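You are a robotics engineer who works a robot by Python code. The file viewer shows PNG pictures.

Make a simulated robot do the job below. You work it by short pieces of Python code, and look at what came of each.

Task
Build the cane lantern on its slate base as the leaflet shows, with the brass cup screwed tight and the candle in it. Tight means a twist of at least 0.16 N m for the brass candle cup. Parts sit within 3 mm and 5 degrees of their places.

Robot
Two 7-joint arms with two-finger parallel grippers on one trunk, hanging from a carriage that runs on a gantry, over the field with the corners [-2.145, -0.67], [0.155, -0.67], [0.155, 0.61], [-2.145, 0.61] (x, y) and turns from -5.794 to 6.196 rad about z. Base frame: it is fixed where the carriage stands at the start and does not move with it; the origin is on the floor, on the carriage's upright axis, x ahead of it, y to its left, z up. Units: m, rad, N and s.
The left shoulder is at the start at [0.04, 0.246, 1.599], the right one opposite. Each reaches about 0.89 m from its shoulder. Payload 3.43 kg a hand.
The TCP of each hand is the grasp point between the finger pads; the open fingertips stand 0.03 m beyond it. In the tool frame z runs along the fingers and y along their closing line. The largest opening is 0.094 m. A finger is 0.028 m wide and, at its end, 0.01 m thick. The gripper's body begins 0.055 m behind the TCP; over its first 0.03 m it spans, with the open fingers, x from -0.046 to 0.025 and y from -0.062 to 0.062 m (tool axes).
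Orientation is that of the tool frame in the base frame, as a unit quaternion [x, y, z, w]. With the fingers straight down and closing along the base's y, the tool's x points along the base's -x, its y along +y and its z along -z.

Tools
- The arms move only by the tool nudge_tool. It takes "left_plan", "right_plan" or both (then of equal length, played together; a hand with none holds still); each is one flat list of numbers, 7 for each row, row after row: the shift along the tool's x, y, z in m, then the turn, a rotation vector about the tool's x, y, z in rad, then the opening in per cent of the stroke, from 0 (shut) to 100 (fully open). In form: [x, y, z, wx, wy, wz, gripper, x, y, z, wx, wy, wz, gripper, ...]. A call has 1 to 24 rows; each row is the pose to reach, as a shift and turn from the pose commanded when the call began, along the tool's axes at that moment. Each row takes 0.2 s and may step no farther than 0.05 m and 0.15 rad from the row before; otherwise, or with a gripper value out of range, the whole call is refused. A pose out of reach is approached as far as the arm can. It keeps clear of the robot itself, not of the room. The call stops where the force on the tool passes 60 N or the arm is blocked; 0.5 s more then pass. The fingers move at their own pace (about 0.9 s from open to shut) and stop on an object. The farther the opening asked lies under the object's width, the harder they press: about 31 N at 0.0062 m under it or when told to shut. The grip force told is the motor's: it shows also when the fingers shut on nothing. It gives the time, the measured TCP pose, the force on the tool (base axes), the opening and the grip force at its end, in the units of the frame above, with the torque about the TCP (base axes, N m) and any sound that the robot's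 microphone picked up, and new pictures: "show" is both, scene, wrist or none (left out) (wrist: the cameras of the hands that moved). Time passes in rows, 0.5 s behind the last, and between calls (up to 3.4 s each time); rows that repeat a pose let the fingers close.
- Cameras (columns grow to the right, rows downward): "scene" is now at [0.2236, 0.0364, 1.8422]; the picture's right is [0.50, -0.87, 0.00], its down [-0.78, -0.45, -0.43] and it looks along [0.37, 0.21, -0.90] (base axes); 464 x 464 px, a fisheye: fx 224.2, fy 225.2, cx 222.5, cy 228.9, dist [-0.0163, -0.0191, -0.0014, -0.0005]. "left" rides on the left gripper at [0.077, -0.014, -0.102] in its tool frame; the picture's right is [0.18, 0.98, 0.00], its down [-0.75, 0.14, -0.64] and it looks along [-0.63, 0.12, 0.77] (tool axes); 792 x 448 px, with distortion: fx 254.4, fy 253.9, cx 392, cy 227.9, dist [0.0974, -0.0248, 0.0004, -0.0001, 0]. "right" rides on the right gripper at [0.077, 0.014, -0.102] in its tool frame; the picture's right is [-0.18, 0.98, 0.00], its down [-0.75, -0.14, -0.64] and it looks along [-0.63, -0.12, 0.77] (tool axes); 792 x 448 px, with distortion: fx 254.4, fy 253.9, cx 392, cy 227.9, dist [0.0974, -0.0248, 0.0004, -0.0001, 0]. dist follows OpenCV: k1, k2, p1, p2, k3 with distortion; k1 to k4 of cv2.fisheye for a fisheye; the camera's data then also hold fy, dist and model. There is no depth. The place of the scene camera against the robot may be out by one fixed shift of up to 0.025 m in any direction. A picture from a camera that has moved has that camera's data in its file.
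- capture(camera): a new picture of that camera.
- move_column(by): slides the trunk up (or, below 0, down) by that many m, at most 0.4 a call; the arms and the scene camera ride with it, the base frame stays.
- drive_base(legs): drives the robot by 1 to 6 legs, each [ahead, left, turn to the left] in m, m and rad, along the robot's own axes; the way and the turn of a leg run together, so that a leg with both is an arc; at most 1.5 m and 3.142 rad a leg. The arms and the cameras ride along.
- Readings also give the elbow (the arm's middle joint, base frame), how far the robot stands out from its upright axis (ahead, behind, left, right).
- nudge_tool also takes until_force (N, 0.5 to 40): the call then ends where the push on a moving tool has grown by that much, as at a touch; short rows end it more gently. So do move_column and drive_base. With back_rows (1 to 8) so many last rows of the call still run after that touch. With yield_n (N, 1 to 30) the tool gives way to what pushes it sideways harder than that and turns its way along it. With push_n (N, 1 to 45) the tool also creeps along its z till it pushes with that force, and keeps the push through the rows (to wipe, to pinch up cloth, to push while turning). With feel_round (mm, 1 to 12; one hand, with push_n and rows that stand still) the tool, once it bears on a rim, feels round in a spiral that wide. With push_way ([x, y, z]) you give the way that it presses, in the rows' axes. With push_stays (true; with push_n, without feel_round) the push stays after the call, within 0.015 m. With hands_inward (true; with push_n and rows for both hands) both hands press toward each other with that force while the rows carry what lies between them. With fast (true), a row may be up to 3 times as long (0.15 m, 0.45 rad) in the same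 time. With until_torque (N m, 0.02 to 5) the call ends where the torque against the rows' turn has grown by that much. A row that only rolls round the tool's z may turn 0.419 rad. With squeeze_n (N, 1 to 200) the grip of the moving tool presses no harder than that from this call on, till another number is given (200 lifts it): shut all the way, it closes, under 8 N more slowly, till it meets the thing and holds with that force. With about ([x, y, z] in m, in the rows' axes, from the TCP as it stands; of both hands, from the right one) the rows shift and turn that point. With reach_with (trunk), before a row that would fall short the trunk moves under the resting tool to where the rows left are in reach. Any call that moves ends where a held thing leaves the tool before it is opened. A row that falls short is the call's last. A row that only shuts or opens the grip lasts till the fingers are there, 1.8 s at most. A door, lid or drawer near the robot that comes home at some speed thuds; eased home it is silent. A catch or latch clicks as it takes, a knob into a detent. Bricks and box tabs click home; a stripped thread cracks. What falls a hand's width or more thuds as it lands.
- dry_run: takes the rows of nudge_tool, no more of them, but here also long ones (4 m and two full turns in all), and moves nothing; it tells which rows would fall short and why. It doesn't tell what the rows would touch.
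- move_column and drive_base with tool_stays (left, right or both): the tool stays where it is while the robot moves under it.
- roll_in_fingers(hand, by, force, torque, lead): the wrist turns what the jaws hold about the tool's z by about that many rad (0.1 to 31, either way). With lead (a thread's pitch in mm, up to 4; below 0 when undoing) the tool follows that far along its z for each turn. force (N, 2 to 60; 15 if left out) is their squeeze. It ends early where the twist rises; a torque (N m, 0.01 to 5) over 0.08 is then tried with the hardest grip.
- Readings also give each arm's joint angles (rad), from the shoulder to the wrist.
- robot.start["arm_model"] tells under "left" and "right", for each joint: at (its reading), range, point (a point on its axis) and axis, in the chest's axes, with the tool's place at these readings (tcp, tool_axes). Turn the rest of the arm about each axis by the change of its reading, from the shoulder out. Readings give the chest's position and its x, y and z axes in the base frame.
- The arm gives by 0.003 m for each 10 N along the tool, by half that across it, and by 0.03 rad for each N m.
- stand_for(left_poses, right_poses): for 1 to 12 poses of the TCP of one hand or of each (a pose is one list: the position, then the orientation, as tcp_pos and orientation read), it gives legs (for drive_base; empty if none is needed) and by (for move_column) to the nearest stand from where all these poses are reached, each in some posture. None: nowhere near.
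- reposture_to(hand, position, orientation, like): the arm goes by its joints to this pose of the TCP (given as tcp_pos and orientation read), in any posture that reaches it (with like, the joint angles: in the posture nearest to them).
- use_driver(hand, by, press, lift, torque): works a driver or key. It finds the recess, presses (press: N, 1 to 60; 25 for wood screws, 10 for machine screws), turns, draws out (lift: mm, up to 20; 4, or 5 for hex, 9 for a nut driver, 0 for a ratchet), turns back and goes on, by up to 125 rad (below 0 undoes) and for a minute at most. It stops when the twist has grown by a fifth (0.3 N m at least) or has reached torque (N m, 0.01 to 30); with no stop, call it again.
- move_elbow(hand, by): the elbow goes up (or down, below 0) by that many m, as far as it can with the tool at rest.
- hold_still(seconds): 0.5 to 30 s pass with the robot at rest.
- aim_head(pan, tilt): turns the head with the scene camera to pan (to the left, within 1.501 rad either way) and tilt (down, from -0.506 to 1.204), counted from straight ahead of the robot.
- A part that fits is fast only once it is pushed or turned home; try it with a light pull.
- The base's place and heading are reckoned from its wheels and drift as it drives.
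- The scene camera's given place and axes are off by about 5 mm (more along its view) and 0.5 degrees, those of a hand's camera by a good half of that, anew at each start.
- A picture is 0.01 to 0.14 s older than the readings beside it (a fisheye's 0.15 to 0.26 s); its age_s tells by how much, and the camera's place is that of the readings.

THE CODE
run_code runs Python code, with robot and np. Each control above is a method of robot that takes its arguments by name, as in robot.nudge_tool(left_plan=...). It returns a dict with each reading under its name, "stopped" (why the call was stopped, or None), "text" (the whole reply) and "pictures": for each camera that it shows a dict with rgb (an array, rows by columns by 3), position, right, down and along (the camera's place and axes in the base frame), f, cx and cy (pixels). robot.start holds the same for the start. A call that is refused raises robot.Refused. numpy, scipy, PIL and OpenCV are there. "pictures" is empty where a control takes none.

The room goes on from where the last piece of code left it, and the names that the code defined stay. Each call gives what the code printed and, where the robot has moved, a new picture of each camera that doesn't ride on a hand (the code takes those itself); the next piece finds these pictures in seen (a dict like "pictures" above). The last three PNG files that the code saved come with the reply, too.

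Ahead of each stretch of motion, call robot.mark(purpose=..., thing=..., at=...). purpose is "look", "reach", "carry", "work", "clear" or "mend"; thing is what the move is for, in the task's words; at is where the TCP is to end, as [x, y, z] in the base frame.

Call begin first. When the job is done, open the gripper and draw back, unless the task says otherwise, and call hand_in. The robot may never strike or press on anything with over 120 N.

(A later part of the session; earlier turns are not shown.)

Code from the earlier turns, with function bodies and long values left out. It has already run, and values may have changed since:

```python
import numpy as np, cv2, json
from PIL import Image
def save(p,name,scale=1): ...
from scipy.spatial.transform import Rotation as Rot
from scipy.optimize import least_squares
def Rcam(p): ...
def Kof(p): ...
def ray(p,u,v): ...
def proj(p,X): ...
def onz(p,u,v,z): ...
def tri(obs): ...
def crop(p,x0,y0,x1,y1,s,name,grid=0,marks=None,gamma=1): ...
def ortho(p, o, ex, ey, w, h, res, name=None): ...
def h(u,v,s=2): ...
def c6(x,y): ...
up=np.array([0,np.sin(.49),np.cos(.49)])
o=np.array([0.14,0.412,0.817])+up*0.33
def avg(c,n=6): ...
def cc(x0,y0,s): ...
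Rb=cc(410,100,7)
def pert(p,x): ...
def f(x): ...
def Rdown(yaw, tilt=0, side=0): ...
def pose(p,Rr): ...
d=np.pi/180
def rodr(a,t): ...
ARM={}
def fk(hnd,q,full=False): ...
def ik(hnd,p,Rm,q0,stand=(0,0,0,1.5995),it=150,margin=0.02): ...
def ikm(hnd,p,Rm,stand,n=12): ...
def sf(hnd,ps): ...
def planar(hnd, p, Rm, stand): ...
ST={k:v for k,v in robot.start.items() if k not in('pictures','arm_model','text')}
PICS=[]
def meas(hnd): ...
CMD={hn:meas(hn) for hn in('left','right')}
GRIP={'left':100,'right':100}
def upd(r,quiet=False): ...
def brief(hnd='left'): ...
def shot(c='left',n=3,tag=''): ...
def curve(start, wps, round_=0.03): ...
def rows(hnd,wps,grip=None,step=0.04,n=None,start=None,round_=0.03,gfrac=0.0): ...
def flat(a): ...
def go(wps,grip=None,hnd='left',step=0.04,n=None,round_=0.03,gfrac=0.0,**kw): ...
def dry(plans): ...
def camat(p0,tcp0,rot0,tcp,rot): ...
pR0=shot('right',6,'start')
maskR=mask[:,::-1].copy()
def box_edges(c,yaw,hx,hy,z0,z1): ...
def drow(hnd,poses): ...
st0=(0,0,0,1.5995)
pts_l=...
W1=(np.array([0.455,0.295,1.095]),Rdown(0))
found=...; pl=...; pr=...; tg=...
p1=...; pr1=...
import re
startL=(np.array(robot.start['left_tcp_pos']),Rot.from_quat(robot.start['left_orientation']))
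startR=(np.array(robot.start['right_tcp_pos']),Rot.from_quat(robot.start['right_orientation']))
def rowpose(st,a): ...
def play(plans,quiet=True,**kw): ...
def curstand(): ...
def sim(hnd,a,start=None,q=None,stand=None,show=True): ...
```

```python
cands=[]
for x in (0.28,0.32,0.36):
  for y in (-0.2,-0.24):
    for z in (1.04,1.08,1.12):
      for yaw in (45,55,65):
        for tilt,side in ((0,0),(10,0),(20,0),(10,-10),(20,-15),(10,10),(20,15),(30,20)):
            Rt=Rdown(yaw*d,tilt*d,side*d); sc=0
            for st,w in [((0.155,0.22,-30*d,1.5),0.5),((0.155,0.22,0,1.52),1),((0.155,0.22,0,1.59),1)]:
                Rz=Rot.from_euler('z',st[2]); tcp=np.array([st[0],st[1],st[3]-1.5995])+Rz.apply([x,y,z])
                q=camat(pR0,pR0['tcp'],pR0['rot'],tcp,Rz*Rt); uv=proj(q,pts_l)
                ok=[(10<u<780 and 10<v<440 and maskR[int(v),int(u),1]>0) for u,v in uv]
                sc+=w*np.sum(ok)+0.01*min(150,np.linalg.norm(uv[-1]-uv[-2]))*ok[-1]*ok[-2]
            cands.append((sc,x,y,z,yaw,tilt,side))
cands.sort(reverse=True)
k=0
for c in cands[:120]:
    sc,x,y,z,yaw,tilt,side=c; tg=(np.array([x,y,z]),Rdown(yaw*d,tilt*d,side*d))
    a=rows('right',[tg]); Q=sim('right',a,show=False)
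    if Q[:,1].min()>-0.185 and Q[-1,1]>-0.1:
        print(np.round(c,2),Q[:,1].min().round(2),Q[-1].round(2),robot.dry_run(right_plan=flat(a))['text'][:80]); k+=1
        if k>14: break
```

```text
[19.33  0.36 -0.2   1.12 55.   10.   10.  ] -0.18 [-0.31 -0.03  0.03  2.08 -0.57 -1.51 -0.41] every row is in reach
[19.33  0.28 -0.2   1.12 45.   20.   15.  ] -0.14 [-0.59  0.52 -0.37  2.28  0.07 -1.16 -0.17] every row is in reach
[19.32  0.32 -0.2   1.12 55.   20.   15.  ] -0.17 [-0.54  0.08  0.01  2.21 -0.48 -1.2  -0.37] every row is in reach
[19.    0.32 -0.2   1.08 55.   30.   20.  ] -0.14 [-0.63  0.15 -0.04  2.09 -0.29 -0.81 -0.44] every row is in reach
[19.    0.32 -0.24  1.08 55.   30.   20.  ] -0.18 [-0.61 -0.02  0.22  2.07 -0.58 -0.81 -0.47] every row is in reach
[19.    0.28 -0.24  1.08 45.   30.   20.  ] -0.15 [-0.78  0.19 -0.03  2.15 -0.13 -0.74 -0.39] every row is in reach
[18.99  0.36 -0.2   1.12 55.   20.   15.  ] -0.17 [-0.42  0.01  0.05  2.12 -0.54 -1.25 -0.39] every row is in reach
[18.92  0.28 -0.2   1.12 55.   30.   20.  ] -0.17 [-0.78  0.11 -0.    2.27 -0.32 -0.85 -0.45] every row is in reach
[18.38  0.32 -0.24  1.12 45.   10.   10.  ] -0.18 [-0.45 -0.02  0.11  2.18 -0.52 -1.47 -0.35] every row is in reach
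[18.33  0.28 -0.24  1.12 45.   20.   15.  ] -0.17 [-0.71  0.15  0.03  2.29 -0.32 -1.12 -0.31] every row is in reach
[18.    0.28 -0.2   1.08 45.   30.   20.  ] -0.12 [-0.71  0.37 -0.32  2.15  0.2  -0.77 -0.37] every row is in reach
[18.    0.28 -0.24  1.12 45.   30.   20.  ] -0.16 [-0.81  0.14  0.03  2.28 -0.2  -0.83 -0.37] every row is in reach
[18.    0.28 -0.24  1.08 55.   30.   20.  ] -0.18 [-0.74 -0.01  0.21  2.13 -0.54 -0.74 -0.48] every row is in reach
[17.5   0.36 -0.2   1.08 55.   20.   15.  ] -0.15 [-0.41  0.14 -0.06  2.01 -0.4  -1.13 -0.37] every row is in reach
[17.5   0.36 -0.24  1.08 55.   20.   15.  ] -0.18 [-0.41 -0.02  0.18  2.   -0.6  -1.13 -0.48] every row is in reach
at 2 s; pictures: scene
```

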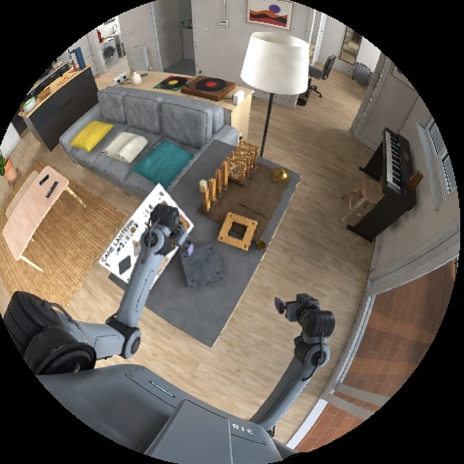

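```python
tg=(np.array([0.32,-0.22,1.09]),Rdown(55*d,28*d,20*d))
W2=(np.array([0.508,0.108,1.06]),Rdown(-60*d))
pl=rows('left',[W2],grip=75); pr=rows('right',[tg],n=len(pl))
sim('left',pl); sim('right',pr)
t=dry({'left':pl,'right':pr})['text']
if 'every row' in t:
    play({'left':pl,'right':pr})
    p2=shot('left',5,'W2'); pr2=shot('right',3,'park'); ps2=shot('scene',5)
    save(p2,'b.png',2); save(pr2,'c.png',2)
```

```text
[-0.06 -0.01  0.17  1.79  0.01 -1.73 -0.24] 0.0000 elbow [0.049 0.248 1.259]
[-0.03 -0.01  0.1   1.75 -0.03 -1.71 -0.27] 0.0000 elbow [0.059 0.247 1.26 ]
[ 0.   -0.01  0.04  1.7  -0.07 -1.7  -0.3 ] 0.0000 elbow [0.071 0.245 1.261]
[ 0.04 -0.01 -0.01  1.64 -0.11 -1.68 -0.33] 0.0000 elbow [0.085 0.242 1.262]
[ 0.09 -0.02 -0.07  1.57 -0.15 -1.66 -0.37] 0.0000 elbow [0.1   0.238 1.265]
[ 0.14 -0.03 -0.12  1.5  -0.19 -1.64 -0.41] 0.0000 elbow [0.117 0.233 1.268]
[ 0.2  -0.04 -0.17  1.41 -0.23 -1.61 -0.45] 0.0000 elbow [0.136 0.227 1.274]
[ 0.26 -0.06 -0.21  1.31 -0.26 -1.58 -0.5 ] 0.0000 elbow [0.156 0.22  1.281]
[ 0.29 -0.07 -0.24  1.26 -0.28 -1.56 -0.52] 0.0000 elbow [0.166 0.216 1.285]
[-0.31 -0.18 -0.    2.04 -0.42 -1.36 -0.23] 0.0000 elbow [-0.031 -0.185  1.272]
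[-0.35 -0.15  0.01  2.06 -0.44 -1.3  -0.25] 0.0000 elbow [-0.045 -0.195  1.274]
[-0.39 -0.12  0.02  2.08 -0.45 -1.25 -0.27] 0.0000 elbow [-0.059 -0.207  1.276]
[-0.43 -0.08  0.03  2.1  -0.46 -1.19 -0.29] 0.0000 elbow [-0.073 -0.22   1.28 ]
[-0.48 -0.04  0.03  2.11 -0.45 -1.12 -0.32] 0.0000 elbow [-0.088 -0.234  1.284]
[-0.52  0.    0.04  2.12 -0.44 -1.05 -0.35] 0.0000 elbow [-0.101 -0.248  1.29 ]
[-0.56  0.04  0.04  2.12 -0.42 -0.98 -0.39] 0.0000 elbow [-0.114 -0.261  1.297]
[-0.61  0.07  0.05  2.12 -0.4  -0.91 -0.43] 0.0000 elbow [-0.127 -0.273  1.304]
[-0.63  0.09  0.06  2.12 -0.4  -0.87 -0.45] 0.0002 elbow [-0.133 -0.278  1.308]
every row is in reach
t 4.1 stopped None tcp [0.5082 0.1086 1.0617] yaw -59.84 z [-0.0007  0.0027 -1.    ] F [0.0, 0.6, -1.2] M [0.01, 0.01, 0.03] open 0.071 0.0 q [ 0.29 -0.07 -0.23  1.27 -0.28 -1.57 -0.52]
t 4.1 stopped None tcp [ 0.3163 -0.2145  1.0904] yaw 54.74 z [ 0.529   0.1654 -0.8323] F [-0.4, -0.1, 0.3] M [0.01, -0.03, -0.01] open 0.0939 0.0 q [-0.64  0.11  0.02  2.13 -0.36 -0.88 -0.44]
at 4 s; pictures: scene, b.png, c.png
```

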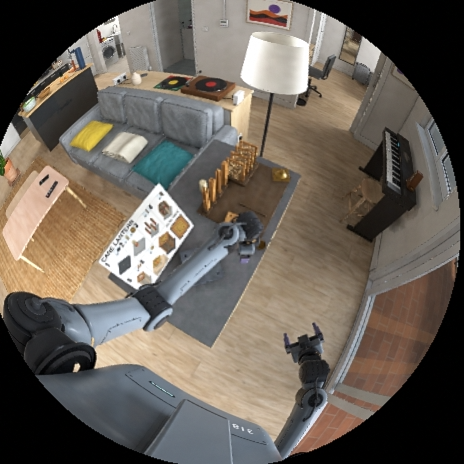

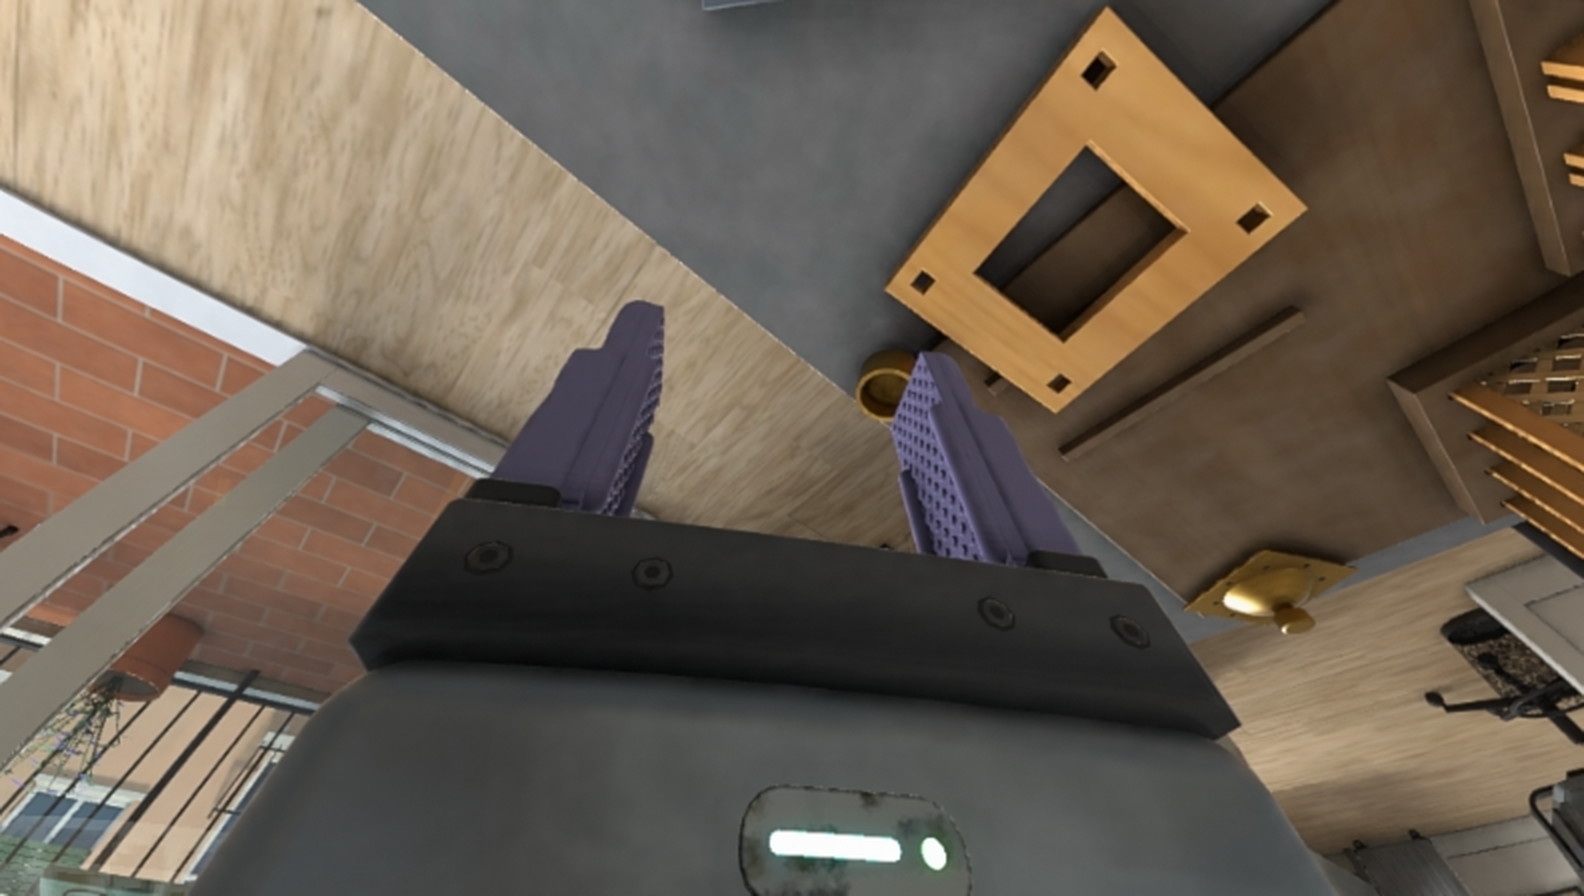

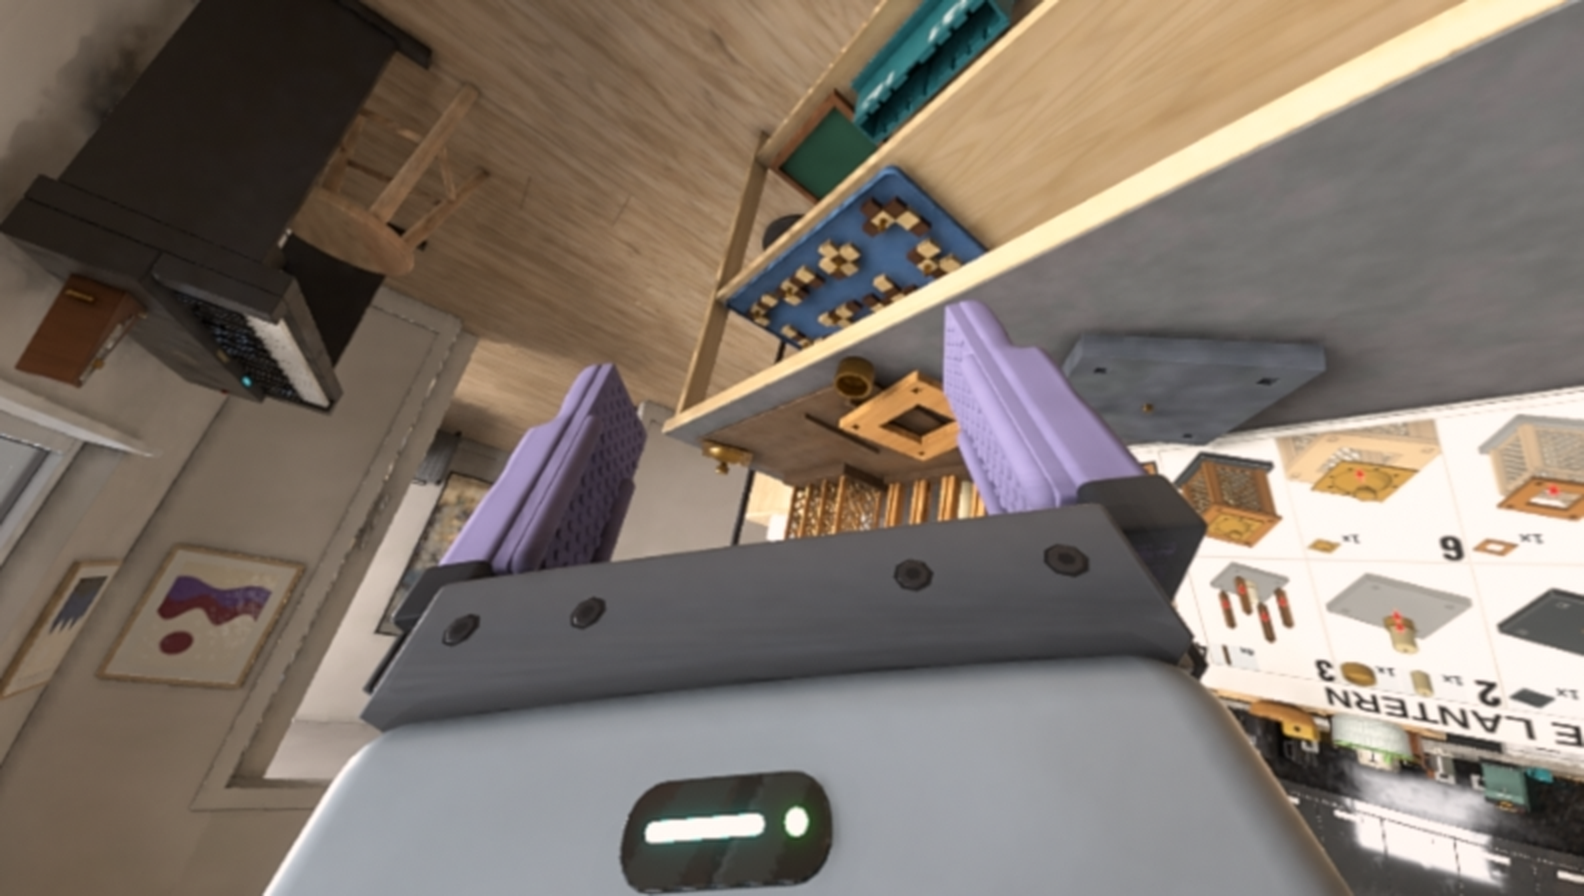

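```python
from scipy.ndimage import map_coordinates, gaussian_filter
BODY={'left':np.array([[85,448],[172,322],[170,316],[224,246],[574,289],[622,360],[618,372],[710,448]])}
def gmask(p):
    if 'mask' in p: return p['mask']
    a=p['rgb'].astype(int); m=((a[...,2]-a[...,1]>10)&(a[...,0]-a[...,1]>2)).astype(np.uint8)
    m=cv2.morphologyEx(m,cv2.MORPH_OPEN,np.ones((3,3),np.uint8)); m=cv2.morphologyEx(m,cv2.MORPH_CLOSE,np.ones((7,7),np.uint8))
    n,lab,stt,_=cv2.connectedComponentsWithStats(m); m=np.isin(lab,[i for i in range(1,n) if stt[i,4]>500]).astype(np.uint8)
    polys=[BODY['left'],np.array([[200,243],[290,238],[570,272],[570,300],[200,260]])]
    if p['opening']>0.075: polys+=[np.array([[145,305],[170,255],[200,232],[245,240],[200,330]]),np.array([[545,278],[582,280],[600,312],[580,320]])]
    for P_ in polys:
        P_=P_.copy()
        if p['cam']=='right': P_[:,0]=785-P_[:,0]
        cv2.fillPoly(m,[P_],1)
    m=cv2.dilate(m,np.ones((7,7),np.uint8)); p['mask']=m; return m
def fimg(p):
    if 'F' not in p:
        p['F']=[gaussian_filter(p['rgb'][...,k].astype(np.float32),0.5) for k in range(3)]
    return p['F']
def T_(pos,Rm): return lambda X: np.asarray(X,float)@Rm.T+pos
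def sq(T,cx,cy,z,hx,hy=None):
    hy=hx if hy is None else hy
    V=T([[cx+hx,cy+hy,z],[cx-hx,cy+hy,z],[cx-hx,cy-hy,z],[cx+hx,cy-hy,z]])
    return [(V[i],V[(i+1)%4]) for i in range(4)]
def occl(o,X,boxes,eps=0.0008):
    hit=np.zeros(len(X),bool)
    for c,Rm,hs in boxes:
        a=(o-c)@Rm; b=(X-c)@Rm; dv=b-a; hs=np.asarray(hs)-eps*0.3
        with np.errstate(divide='ignore',invalid='ignore'):
            t1=(-hs-a)/dv; t2=(hs-a)/dv
        tn=np.minimum(t1,t2).max(1); tf=np.maximum(t1,t2).min(1)
        hit|=(tn<tf)&(tn<1-eps/np.linalg.norm(dv,axis=1))&(tf>0)
    return hit
def find_edges(p,cam,E,boxes=(),rad=3,sp=2.0,thr=4,end=1.5,usemask=True,maxn=40):
    # returns list of (edge index, t, u, v, nu, nv, strength)
    F=fimg(p); m=gmask(p) if (p['cam']!='scene' and usemask) else None; H,W=p['rgb'].shape[:2]; out=[]
    ss=np.arange(-rad-1,rad+1.01,0.25)
    for i,(A,B) in enumerate(E):
        tt=np.linspace(0,1,21); uv=proj(cam,A+tt[:,None]*(B-A)); good=(np.abs(uv)<3000).all(1)
        if good.sum()<2: continue
        Lp=np.linalg.norm(np.diff(uv[good],axis=0),axis=1).sum()*20/(good.sum()-1)
        if Lp<2*end+0.5: 
            if Lp<2: continue
            t=np.array([0.5])
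        else:
            n=int(min(maxn,max(1,round((Lp-2*end)/sp)+1))); t=np.linspace(end/Lp,1-end/Lp,n) if n>1 else np.array([0.5])
        X=A+t[:,None]*(B-A); uv=proj(cam,X); du=proj(cam,X+1e-3*(B-A))-uv
        ok=(uv[:,0]>rad+2)&(uv[:,0]<W-rad-3)&(uv[:,1]>rad+2)&(uv[:,1]<H-rad-3)
        if len(boxes): ok&=~occl(cam['position'],X,boxes)
        for j in np.where(ok)[0]:
            if m is not None and m[int(uv[j,1]),int(uv[j,0])]: continue
            tg_=du[j]/np.linalg.norm(du[j]); nn=np.array([-tg_[1],tg_[0]])
            offs=(-1,0,1) if Lp>12 else (0,)
            prof=np.mean([[map_coordinates(f,[uv[j,1]+ss*nn[1]+k*tg_[1],uv[j,0]+ss*nn[0]+k*tg_[0]],order=1) for f in F] for k in offs],0)
            g=np.sqrt(((prof[:,4:]-prof[:,:-4])**2).mean(0)); s=ss[2:-2]
            gw=g*np.exp(-0.5*(s/(rad*0.9))**2)
            pk=[k for k in range(1,len(g)-1) if g[k]>=g[k-1] and g[k]>=g[k+1] and abs(s[k])<=rad]
            if not pk: continue
            k=max(pk,key=lambda k:gw[k])
            if g[k]<thr: continue
            lo=k;hi=k
            while lo>0 and g[lo-1]>0.5*g[k] and g[lo-1]<=g[lo]+1e-6: lo-=1
            while hi<len(g)-1 and g[hi+1]>0.5*g[k] and g[hi+1]<=g[hi]+1e-6: hi+=1
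            w=g[lo:hi+1]-0.5*g[k]; s0=(w*s[lo:hi+1]).sum()/w.sum()
            out.append((i,t[j],uv[j,0]+s0*nn[0],uv[j,1]+s0*nn[1],nn[0],nn[1],g[k]))
    return np.array(out).reshape(-1,7)
def eres(cam,E,M):
    if len(M)==0: return np.zeros(0)
    EA=np.array([e[0] for e in E]);EB=np.array([e[1] for e in E]); i=M[:,0].astype(int)
    uv=proj(cam,EA[i]+M[:,1:2]*(EB[i]-EA[i])); return ((uv-M[:,2:4])*M[:,4:6]).sum(1)
def overlay(p,cam,E,name,M=None,box=None,s=None,boxes=(),gamma=1,pad=12):
    if box is None:
        uv=np.concatenate([proj(cam,np.array(e)) for e in E]); uv=uv[(np.abs(uv)<2000).all(1)]; H,W=p['rgb'].shape[:2]
        box=(int(max(0,uv[:,0].min()-pad)),int(max(0,uv[:,1].min()-pad)),int(min(W,uv[:,0].max()+pad)),int(min(H,uv[:,1].max()+pad)))
    x0,y0,x1,y1=box; s=s or max(1,min(10,int(min(1300/(x1-x0),1000/(y1-y0)))))
    a=p['rgb'][y0:y1,x0:x1]
    if gamma!=1: a=(255*(a/255.)**gamma).astype(np.uint8)
    a=np.ascontiguousarray(cv2.resize(a,None,fx=s,fy=s,interpolation=cv2.INTER_CUBIC))
    for A,B in E:
        X=np.linspace(A,B,40); uv=(proj(cam,X)-[x0,y0]+.5)*s-.5; vis=(np.abs(uv)<9000).all(1)
        if len(boxes): vis&=~occl(cam['position'],X,boxes)
        for k in range(39):
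            if vis[k] and vis[k+1]: cv2.line(a,tuple((uv[k]*16).astype(int).tolist()),tuple((uv[k+1]*16).astype(int).tolist()),(0,255,0),1,cv2.LINE_AA,4)
    if M is not None:
        for u,v in M[:,2:4]: cv2.circle(a,(int((u-x0+.5)*s),int((v-y0+.5)*s)),1,(255,0,0),-1)
    if name: Image.fromarray(a).save(name)
    return a
# parameter store
G=dict(bx=0.4272,by=0.2629,byaw=-43.4*d,bz=0.8404,bh=0.0855,hs=0.062,hw=0.0053,bt=0.02,
       fx=0.664,fy=0.199,fz=0.837,frx=0.,fry=-0.12,frz=8*d,fh=0.079,fi=0.04,fw=0.0053,ft=0.01)
for c in 'LR':
    for k in range(6): G['%s%d'%(c,k)]=0.
def camof(p,g):
    c=p['cam'][0].upper(); x=np.array([g.get('%s%d'%(c,k),0.) for k in range(6)])
    Rc_=Rcam(p); pos=p['position']+Rc_@x[:3]; Rm=Rc_@Rot.from_rotvec(x[3:]).as_matrix()
    s=p['stand']
    if 's%dx'%s in g:
        Rz=rodr([0,0,1],g['s%dt'%s]); c0=np.array([0.427,0.263,0]); pos=Rz@(pos-c0)+c0+[g['s%dx'%s],g['s%dy'%s],0]; Rm=Rz@Rm
    i=p['id']
    if 'p%d_0'%i in g:
        x=np.array([g['p%d_%d'%(i,k)] for k in range(6)]); pos=pos+x[:3]; Rm=Rot.from_rotvec(x[3:]).as_matrix()@Rm
    q={k:p[k] for k in('f','fy','cx','cy','dist','model')}; q['position']=pos; q['right'],q['down'],q['along']=Rm.T
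    return q
CORN=((1,1),(-1,1),(-1,-1),(1,-1))
def Tbase(g): return T_(np.array([g['bx'],g['by'],g['bz']]),rodr([0,0,1],g['byaw']))
def m_base(g):
    T=Tbase(g); E=sq(T,0,0,0,g['bh'])
    for a,b in CORN: E+=sq(T,a*g['hs'],b*g['hs'],0,g['hw'])
    return E
def Rframe(g): return rodr([0,0,1],g['frz'])@Rot.from_rotvec([g['frx'],g['fry'],0]).as_matrix()
def m_frame(g):
    T=T_(np.array([g['fx'],g['fy'],g['fz']]),Rframe(g)); E=sq(T,0,0,0,g['fh'])+sq(T,0,0,0,g['fi'])
    for a,b in CORN: E+=sq(T,a*g['hs'],b*g['hs'],0,g['fw'])
    return E
for p in PICS: print(p['id'],p['cam'],p['tag'])
# first guess of the frame from picked corners
h2=lambda u,v:h(u,v,2)
fo={'nl':[(p2,*h2(1099,69)),(pR0,*Rb(977,256)),(p1,*h2(661,411))],'fl':[(p2,*h2(1253,218)),(pR0,*Rb(975,705))],'nr':[(p2,*h2(923,281)),(pr1,*h2(916,298))],'fr':[(p2,*h2(1058,383)),(pr1,*h2(870,384))]}
FH={k:tri(v) for k,v in fo.items()}; print(FH)
```

```text
0 left start
1 right start
2 scene start
3 left W1
4 right park
5 left W2
6 right park
7 scene 
{'nl': (array([0.5932, 0.2507, 0.8307]), [2.8, 2.1, 1.1]), 'fl': (array([0.7275, 0.2748, 0.8294]), [0.1, 0.1]), 'nr': (array([0.6084, 0.1317, 0.831 ]), [0.7, 0.7]), 'fr': (array([0.7291, 0.1466, 0.8514]), [1.3, 1.3])}
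at 4 s; pictures: none, as the robot has not moved
```

```python
def fit(jobs,free,prior={},rads=(4,3,2),g=None,extra=None,sig=0.35,verbose=True,**fk_):
    # jobs: (picture, model function, [occluder function])
    g=G if g is None else g; g0=dict(g)
    pr_={k:(v if isinstance(v,tuple) else (g0[k],v)) for k,v in prior.items()}
    for rad in rads:
        Ms=[]
        for j in jobs:
            p,mf=j[:2]; bx=j[2](g) if len(j)>2 and j[2] else ()
            Ms.append(find_edges(p,camof(p,g),mf(g),bx,rad=rad,**fk_))
        def res(x,split=False):
            gg=dict(g); gg.update(zip(free,x)); r=[]; cache={}; cc_={}
            for j,M in zip(jobs,Ms):
                if j[1] not in cache: cache[j[1]]=j[1](gg)
                if j[0]['id'] not in cc_: cc_[j[0]['id']]=camof(j[0],gg)
                r.append(eres(cc_[j[0]['id']],cache[j[1]],M))
            if split: return r
            r=np.concatenate(r)/sig; r=np.sign(r)*np.sqrt(2*np.log1p(r*r/2))*0.6
            return np.r_[r,[(gg[k]-m)/s for k,(m,s) in pr_.items() if k in free],extra(gg) if extra else []]
        s=least_squares(res,np.array([g[k] for k in free],float),x_scale=0.001,max_nfev=30)
        g.update(zip(free,s.x))
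    cov=np.linalg.pinv(s.jac.T@s.jac); sd=dict(zip(free,np.sqrt(np.diag(cov))))
    if verbose:
        print(' '.join('%s=%.4f(%.4f)'%(k,g[k],sd[k]) for k in free if not re.match(r'p\d+_',k)))
        print('res',[(j[0]['id'],len(r),round(float(np.median(np.abs(r))),2)) for j,r in zip(jobs,res(s.x,True)) if len(r)])
    return Ms,sd
# frame start from points
def fpts(g):
    T=T_(np.array([g['fx'],g['fy'],g['fz']]),Rframe(g)); s=g['hs']; return dict(nl=T([-s,s,0]),fl=T([s,s,0]),nr=T([-s,-s,0]),fr=T([s,-s,0]))
fk_=['fx','fy','fz','frx','fry','frz']
def f(x):
    g=dict(G); g.update(zip(fk_,x)); X=fpts(g); return np.concatenate([proj(p,X[k])-[u,v] for k in fo for p,u,v in fo[k]])
s=least_squares(f,[G[k] for k in fk_]); G.update(zip(fk_,s.x)); print(s.x,s.fun.round(1))
hp=[PICS[i] for i in (0,1,3,4,5,6)]
jobs=[(p,m_base) for p in hp]+[(p,m_frame) for p in hp]
camk=['%s%d'%(c,k) for c in 'LR' for k in range(6)]
CP={k:(0.,0.003 if int(k[1])<3 else 0.006) for k in camk}
free=['bx','by','byaw','bz','bh','hs','hw','fh','fi','fw']+fk_+camk
Ms,sd=fit(jobs,free,CP,rads=(3,3,2,1.5))
overlay(p2,camof(p2,G),m_frame(G),'a.png',Ms[10]); overlay(p1,camof(p1,G),m_base(G),'b.png',Ms[2],gamma=0.7); overlay(pr1,camof(pr1,G),m_base(G)+m_frame(G),'c.png',np.r_[Ms[3],Ms[9]])
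```

```text
[ 0.663   0.2001  0.8373 -0.0334 -0.1394  0.1259] [-0.6  1.   2.3 -0.8  2.7 -0.9 -0.8  0.8  1.7 -0.1 -0.2  0.6 -1.   0.6  0.2  0.6 -0.5 -1.1]
bx=0.4236(0.0002) by=0.2642(0.0004) byaw=-0.7551(0.0013) bz=0.8443(0.0007) bh=0.0839(0.0001) hs=0.0604(0.0001) hw=0.0051(0.0001) fh=0.0773(0.0001) fi=0.0394(0.0001) fw=0.0055(0.0001) fx=0.6559(0.0003) fy=0.2008(0.0005) fz=0.8422(0.0006) frx=-0.0199(0.0021) fry=-0.1416(0.0022) frz=0.1358(0.0014) L0=-0.0029(0.0006) L1=-0.0045(0.0010) L2=0.0030(0.0004) L3=-0.0017(0.0019) L4=0.0087(0.0015) L5=-0.0001(0.0011) R0=0.0045(0.0007) R1=-0.0015(0.0009) R2=-0.0028(0.0007) R3=0.0025(0.0011) R4=-0.0005(0.0013) R5=-0.0031(0.0014)
res [(0, 169, 0.21), (1, 106, 0.12), (3, 162, 0.28), (4, 179, 0.26), (6, 98, 0.38), (0, 33, 0.2), (1, 170, 0.21), (3, 67, 0.14), (4, 139, 0.13), (5, 358, 0.1), (6, 99, 0.19)]
at 4 s; pictures: a.png, b.png, c.png
```

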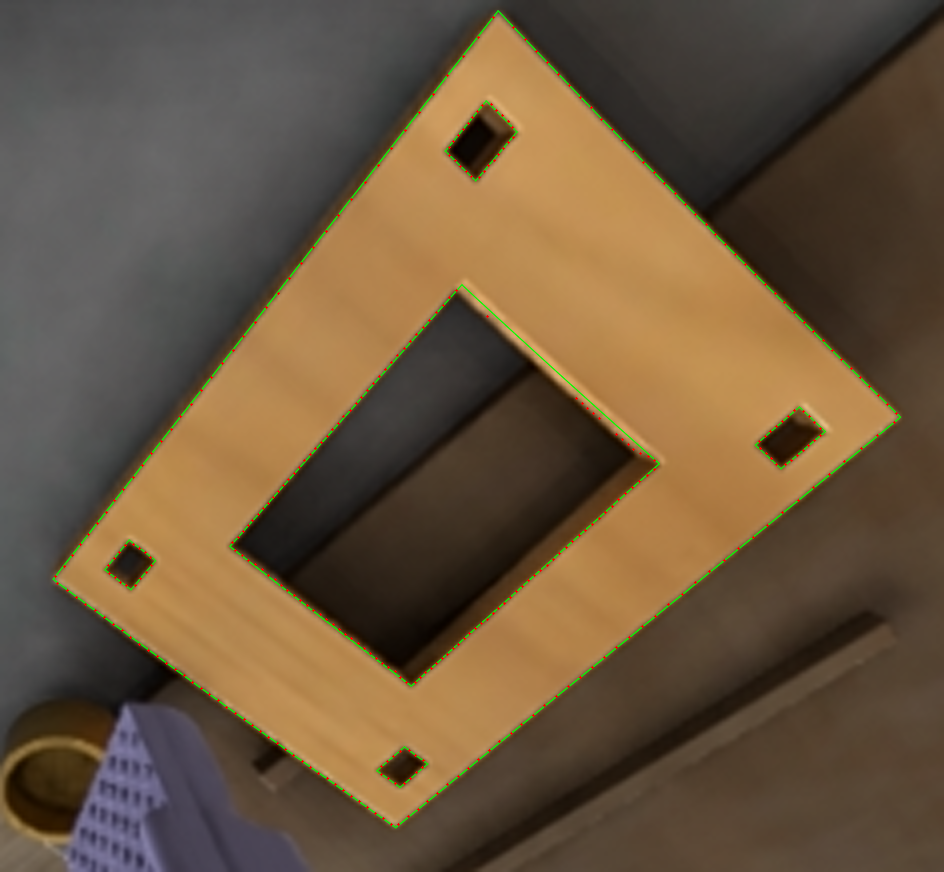

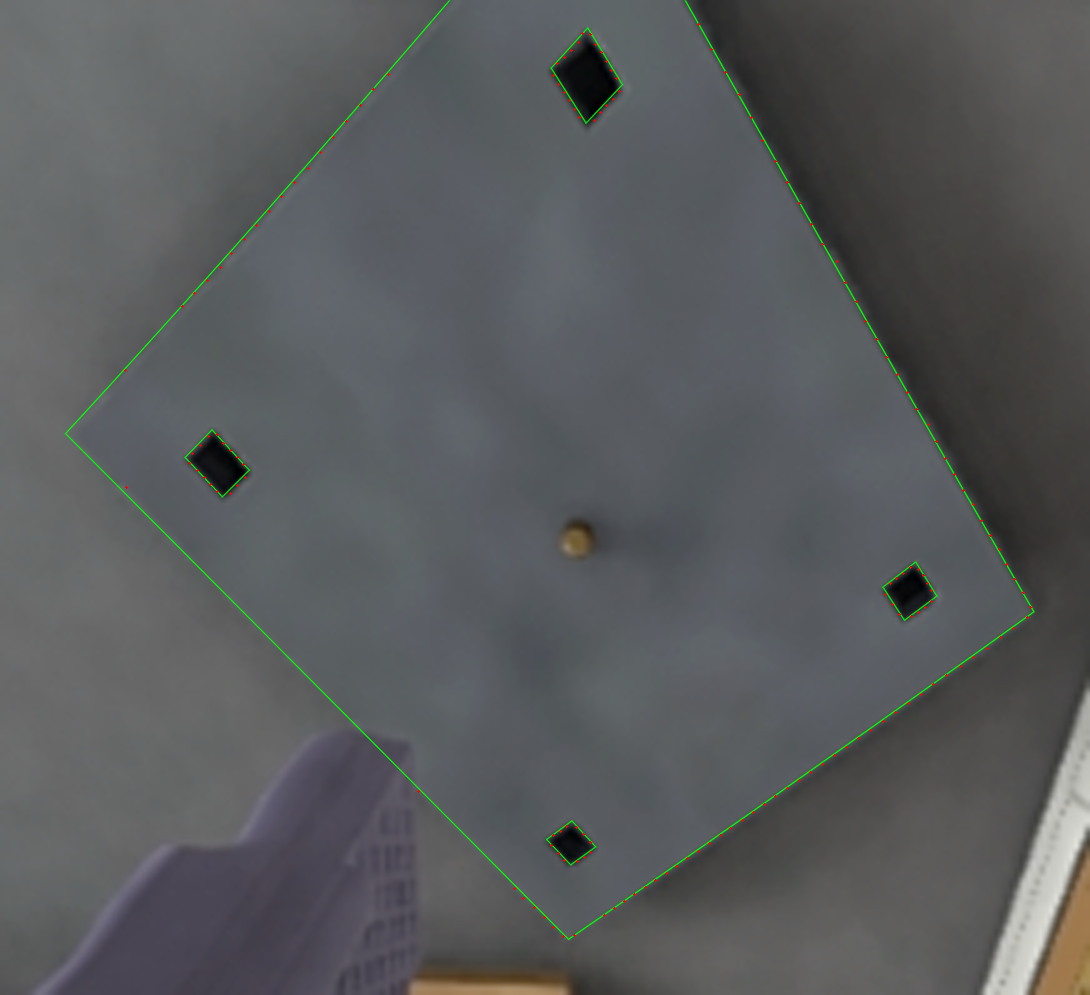

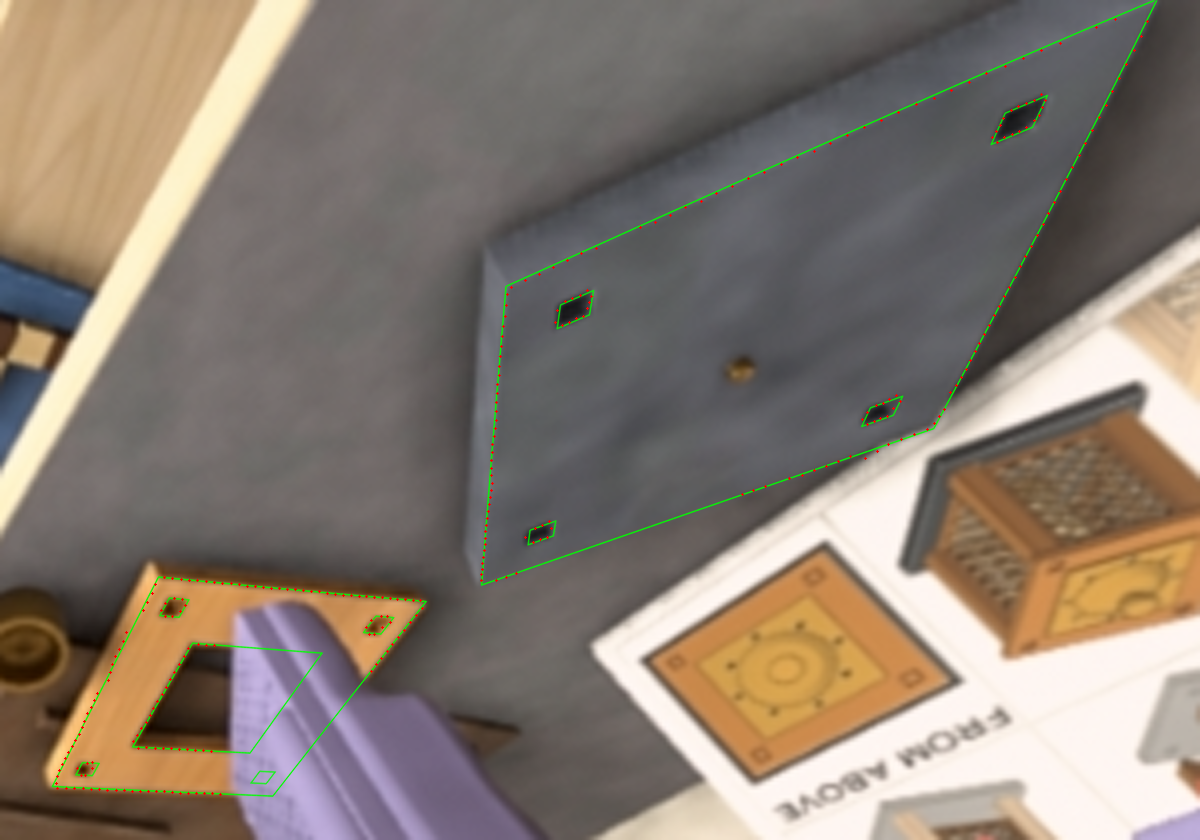

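```python
# nominal camera-in-tool (given data), averaged over readings
def camtool(c='left'):
    ps=[p for p in PICS if p['cam']==c]
    t=np.mean([p['rot'].inv().apply(p['position']-p['tcp']) for p in ps],0)
    Rm=Rot.concatenate([p['rot'].inv()*Rot.from_matrix(Rcam(p)) for p in ps]).mean()
    return t,Rm
CT={c:camtool(c) for c in('left','right')}; print(CT['left'][0],CT['left'][1].as_matrix().T)
def toolof(cam,c='left'):
    # tool pose from the (uncorrected) camera data
    t,Rm=CT[c]; Rt=Rot.from_matrix(Rcam(cam))*Rm.inv(); return cam['position']-Rt.apply(t),Rt
def m_fing(p,w=0.014):
    t,Rt=toolof(p); T=T_(t,Rt.as_matrix()); E=[]
    for s in(1,-1):
        y=s*p['opening']/2; V=T([[w,y,-0.05],[w,y,0.03],[-w,y,0.03],[-w,y,-0.05],[w,y+s*0.01,0.03],[w,y+s*0.01,0.0]])
        E+=[(V[0],V[1]),(V[1],V[2]),(V[2],V[3]),(V[1],V[4]),(V[4],V[5])]
    return E
a=overlay(p1,p1,m_fing(p1),None,box=(240,130,560,300),s=4,gamma=0.7); b=overlay(p1,camof(p1,G),m_fing(p1),None,box=(240,130,560,300),s=4,gamma=0.7)
Image.fromarray(np.vstack([a,b])).save('a.png')
a=overlay(p2,p2,m_fing(p2),None,box=(240,130,560,300),s=4,gamma=0.7); b=overlay(p2,camof(p2,G),m_fing(p2),None,box=(240,130,560,300),s=4,gamma=0.7)
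Image.fromarray(np.vstack([a,b])).save('b.png')
```

```text
[ 0.0774 -0.014  -0.1014] [[ 0.1834  0.983   0.0001]
 [-0.7545  0.1408 -0.6411]
 [-0.6302  0.1175  0.7675]]
at 4 s; pictures: a.png, b.png
```

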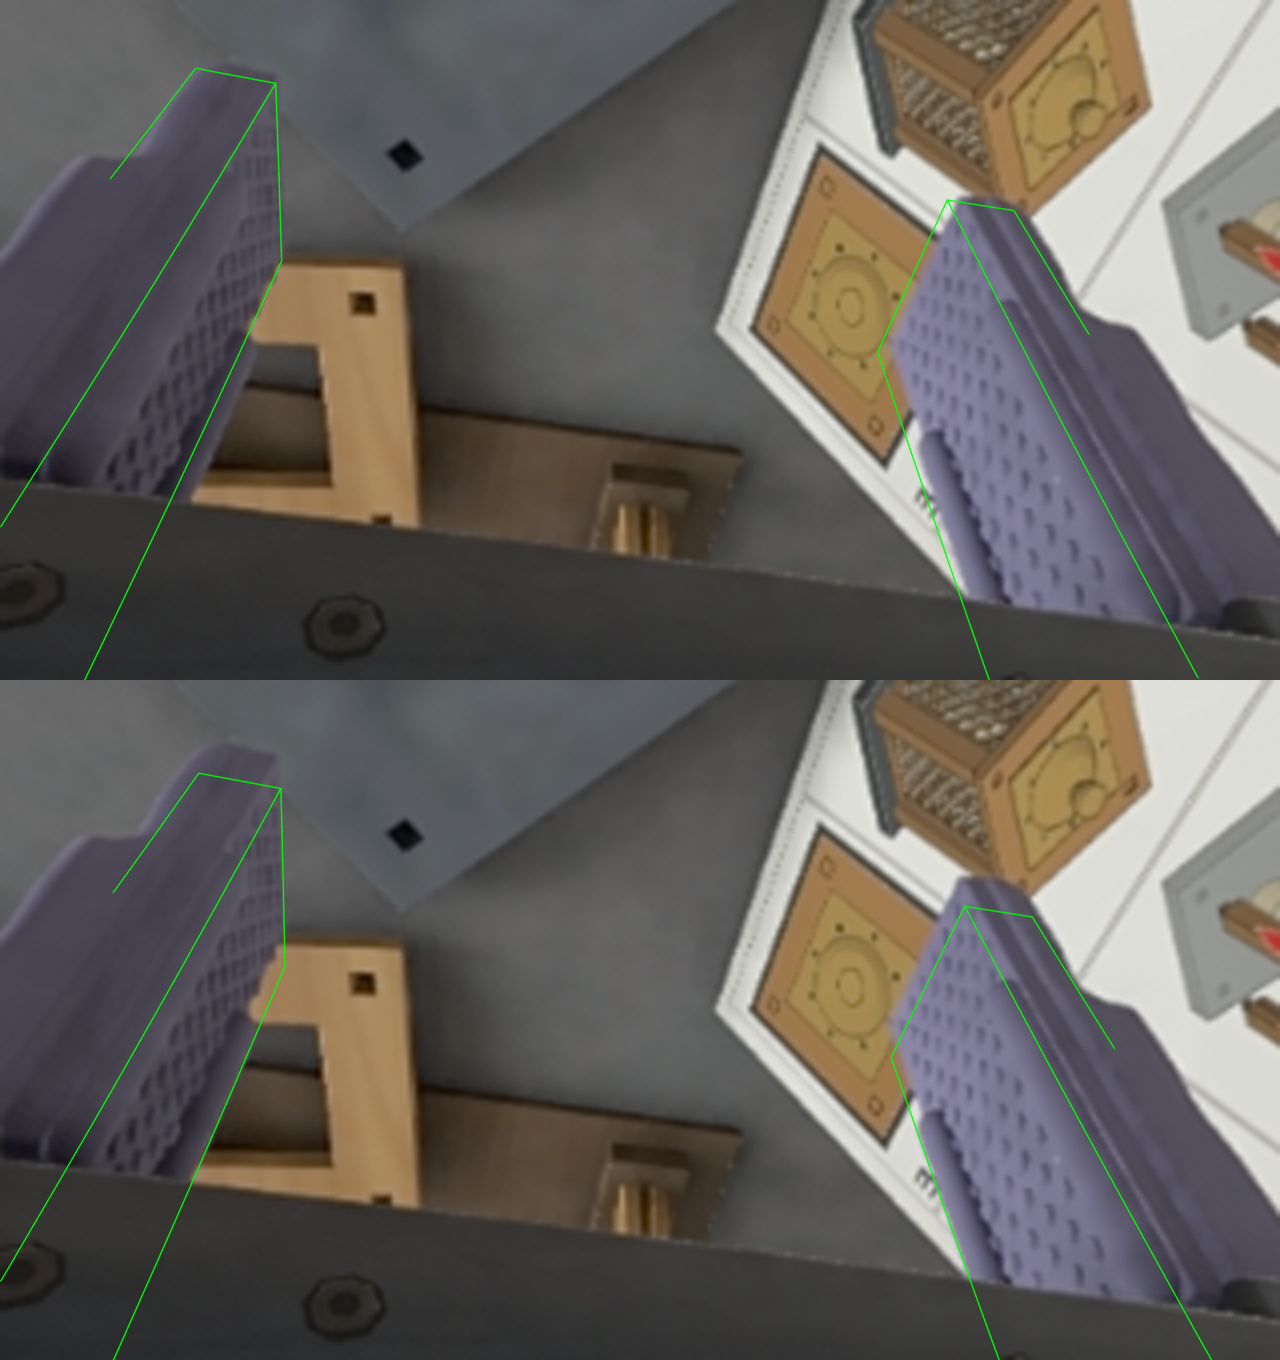

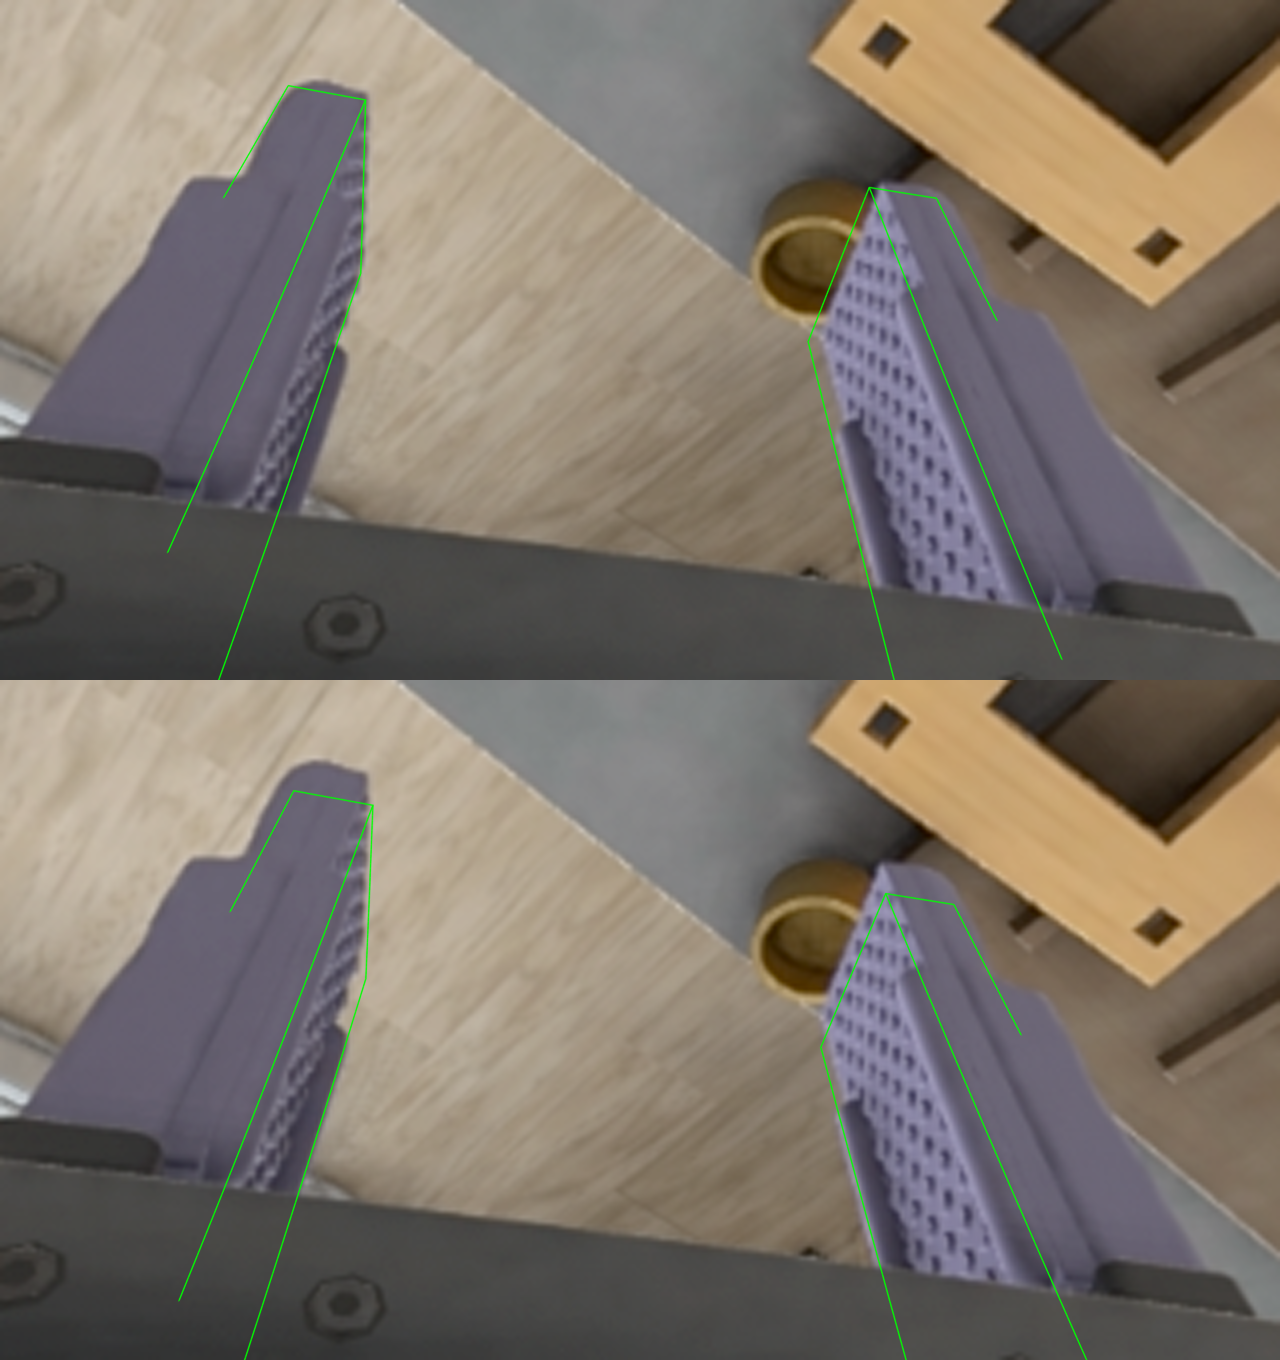

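```python
crop(pR0,270,130,530,320,5,'a.png',20,gamma=0.7)
crop(p1,220,130,590,340,4,'b.png',20,gamma=0.6)
crop(pR0,200,240,580,340,4,'c.png',20,gamma=0.6)
```

```text
at 4 s; pictures: a.png, b.png, c.png
```

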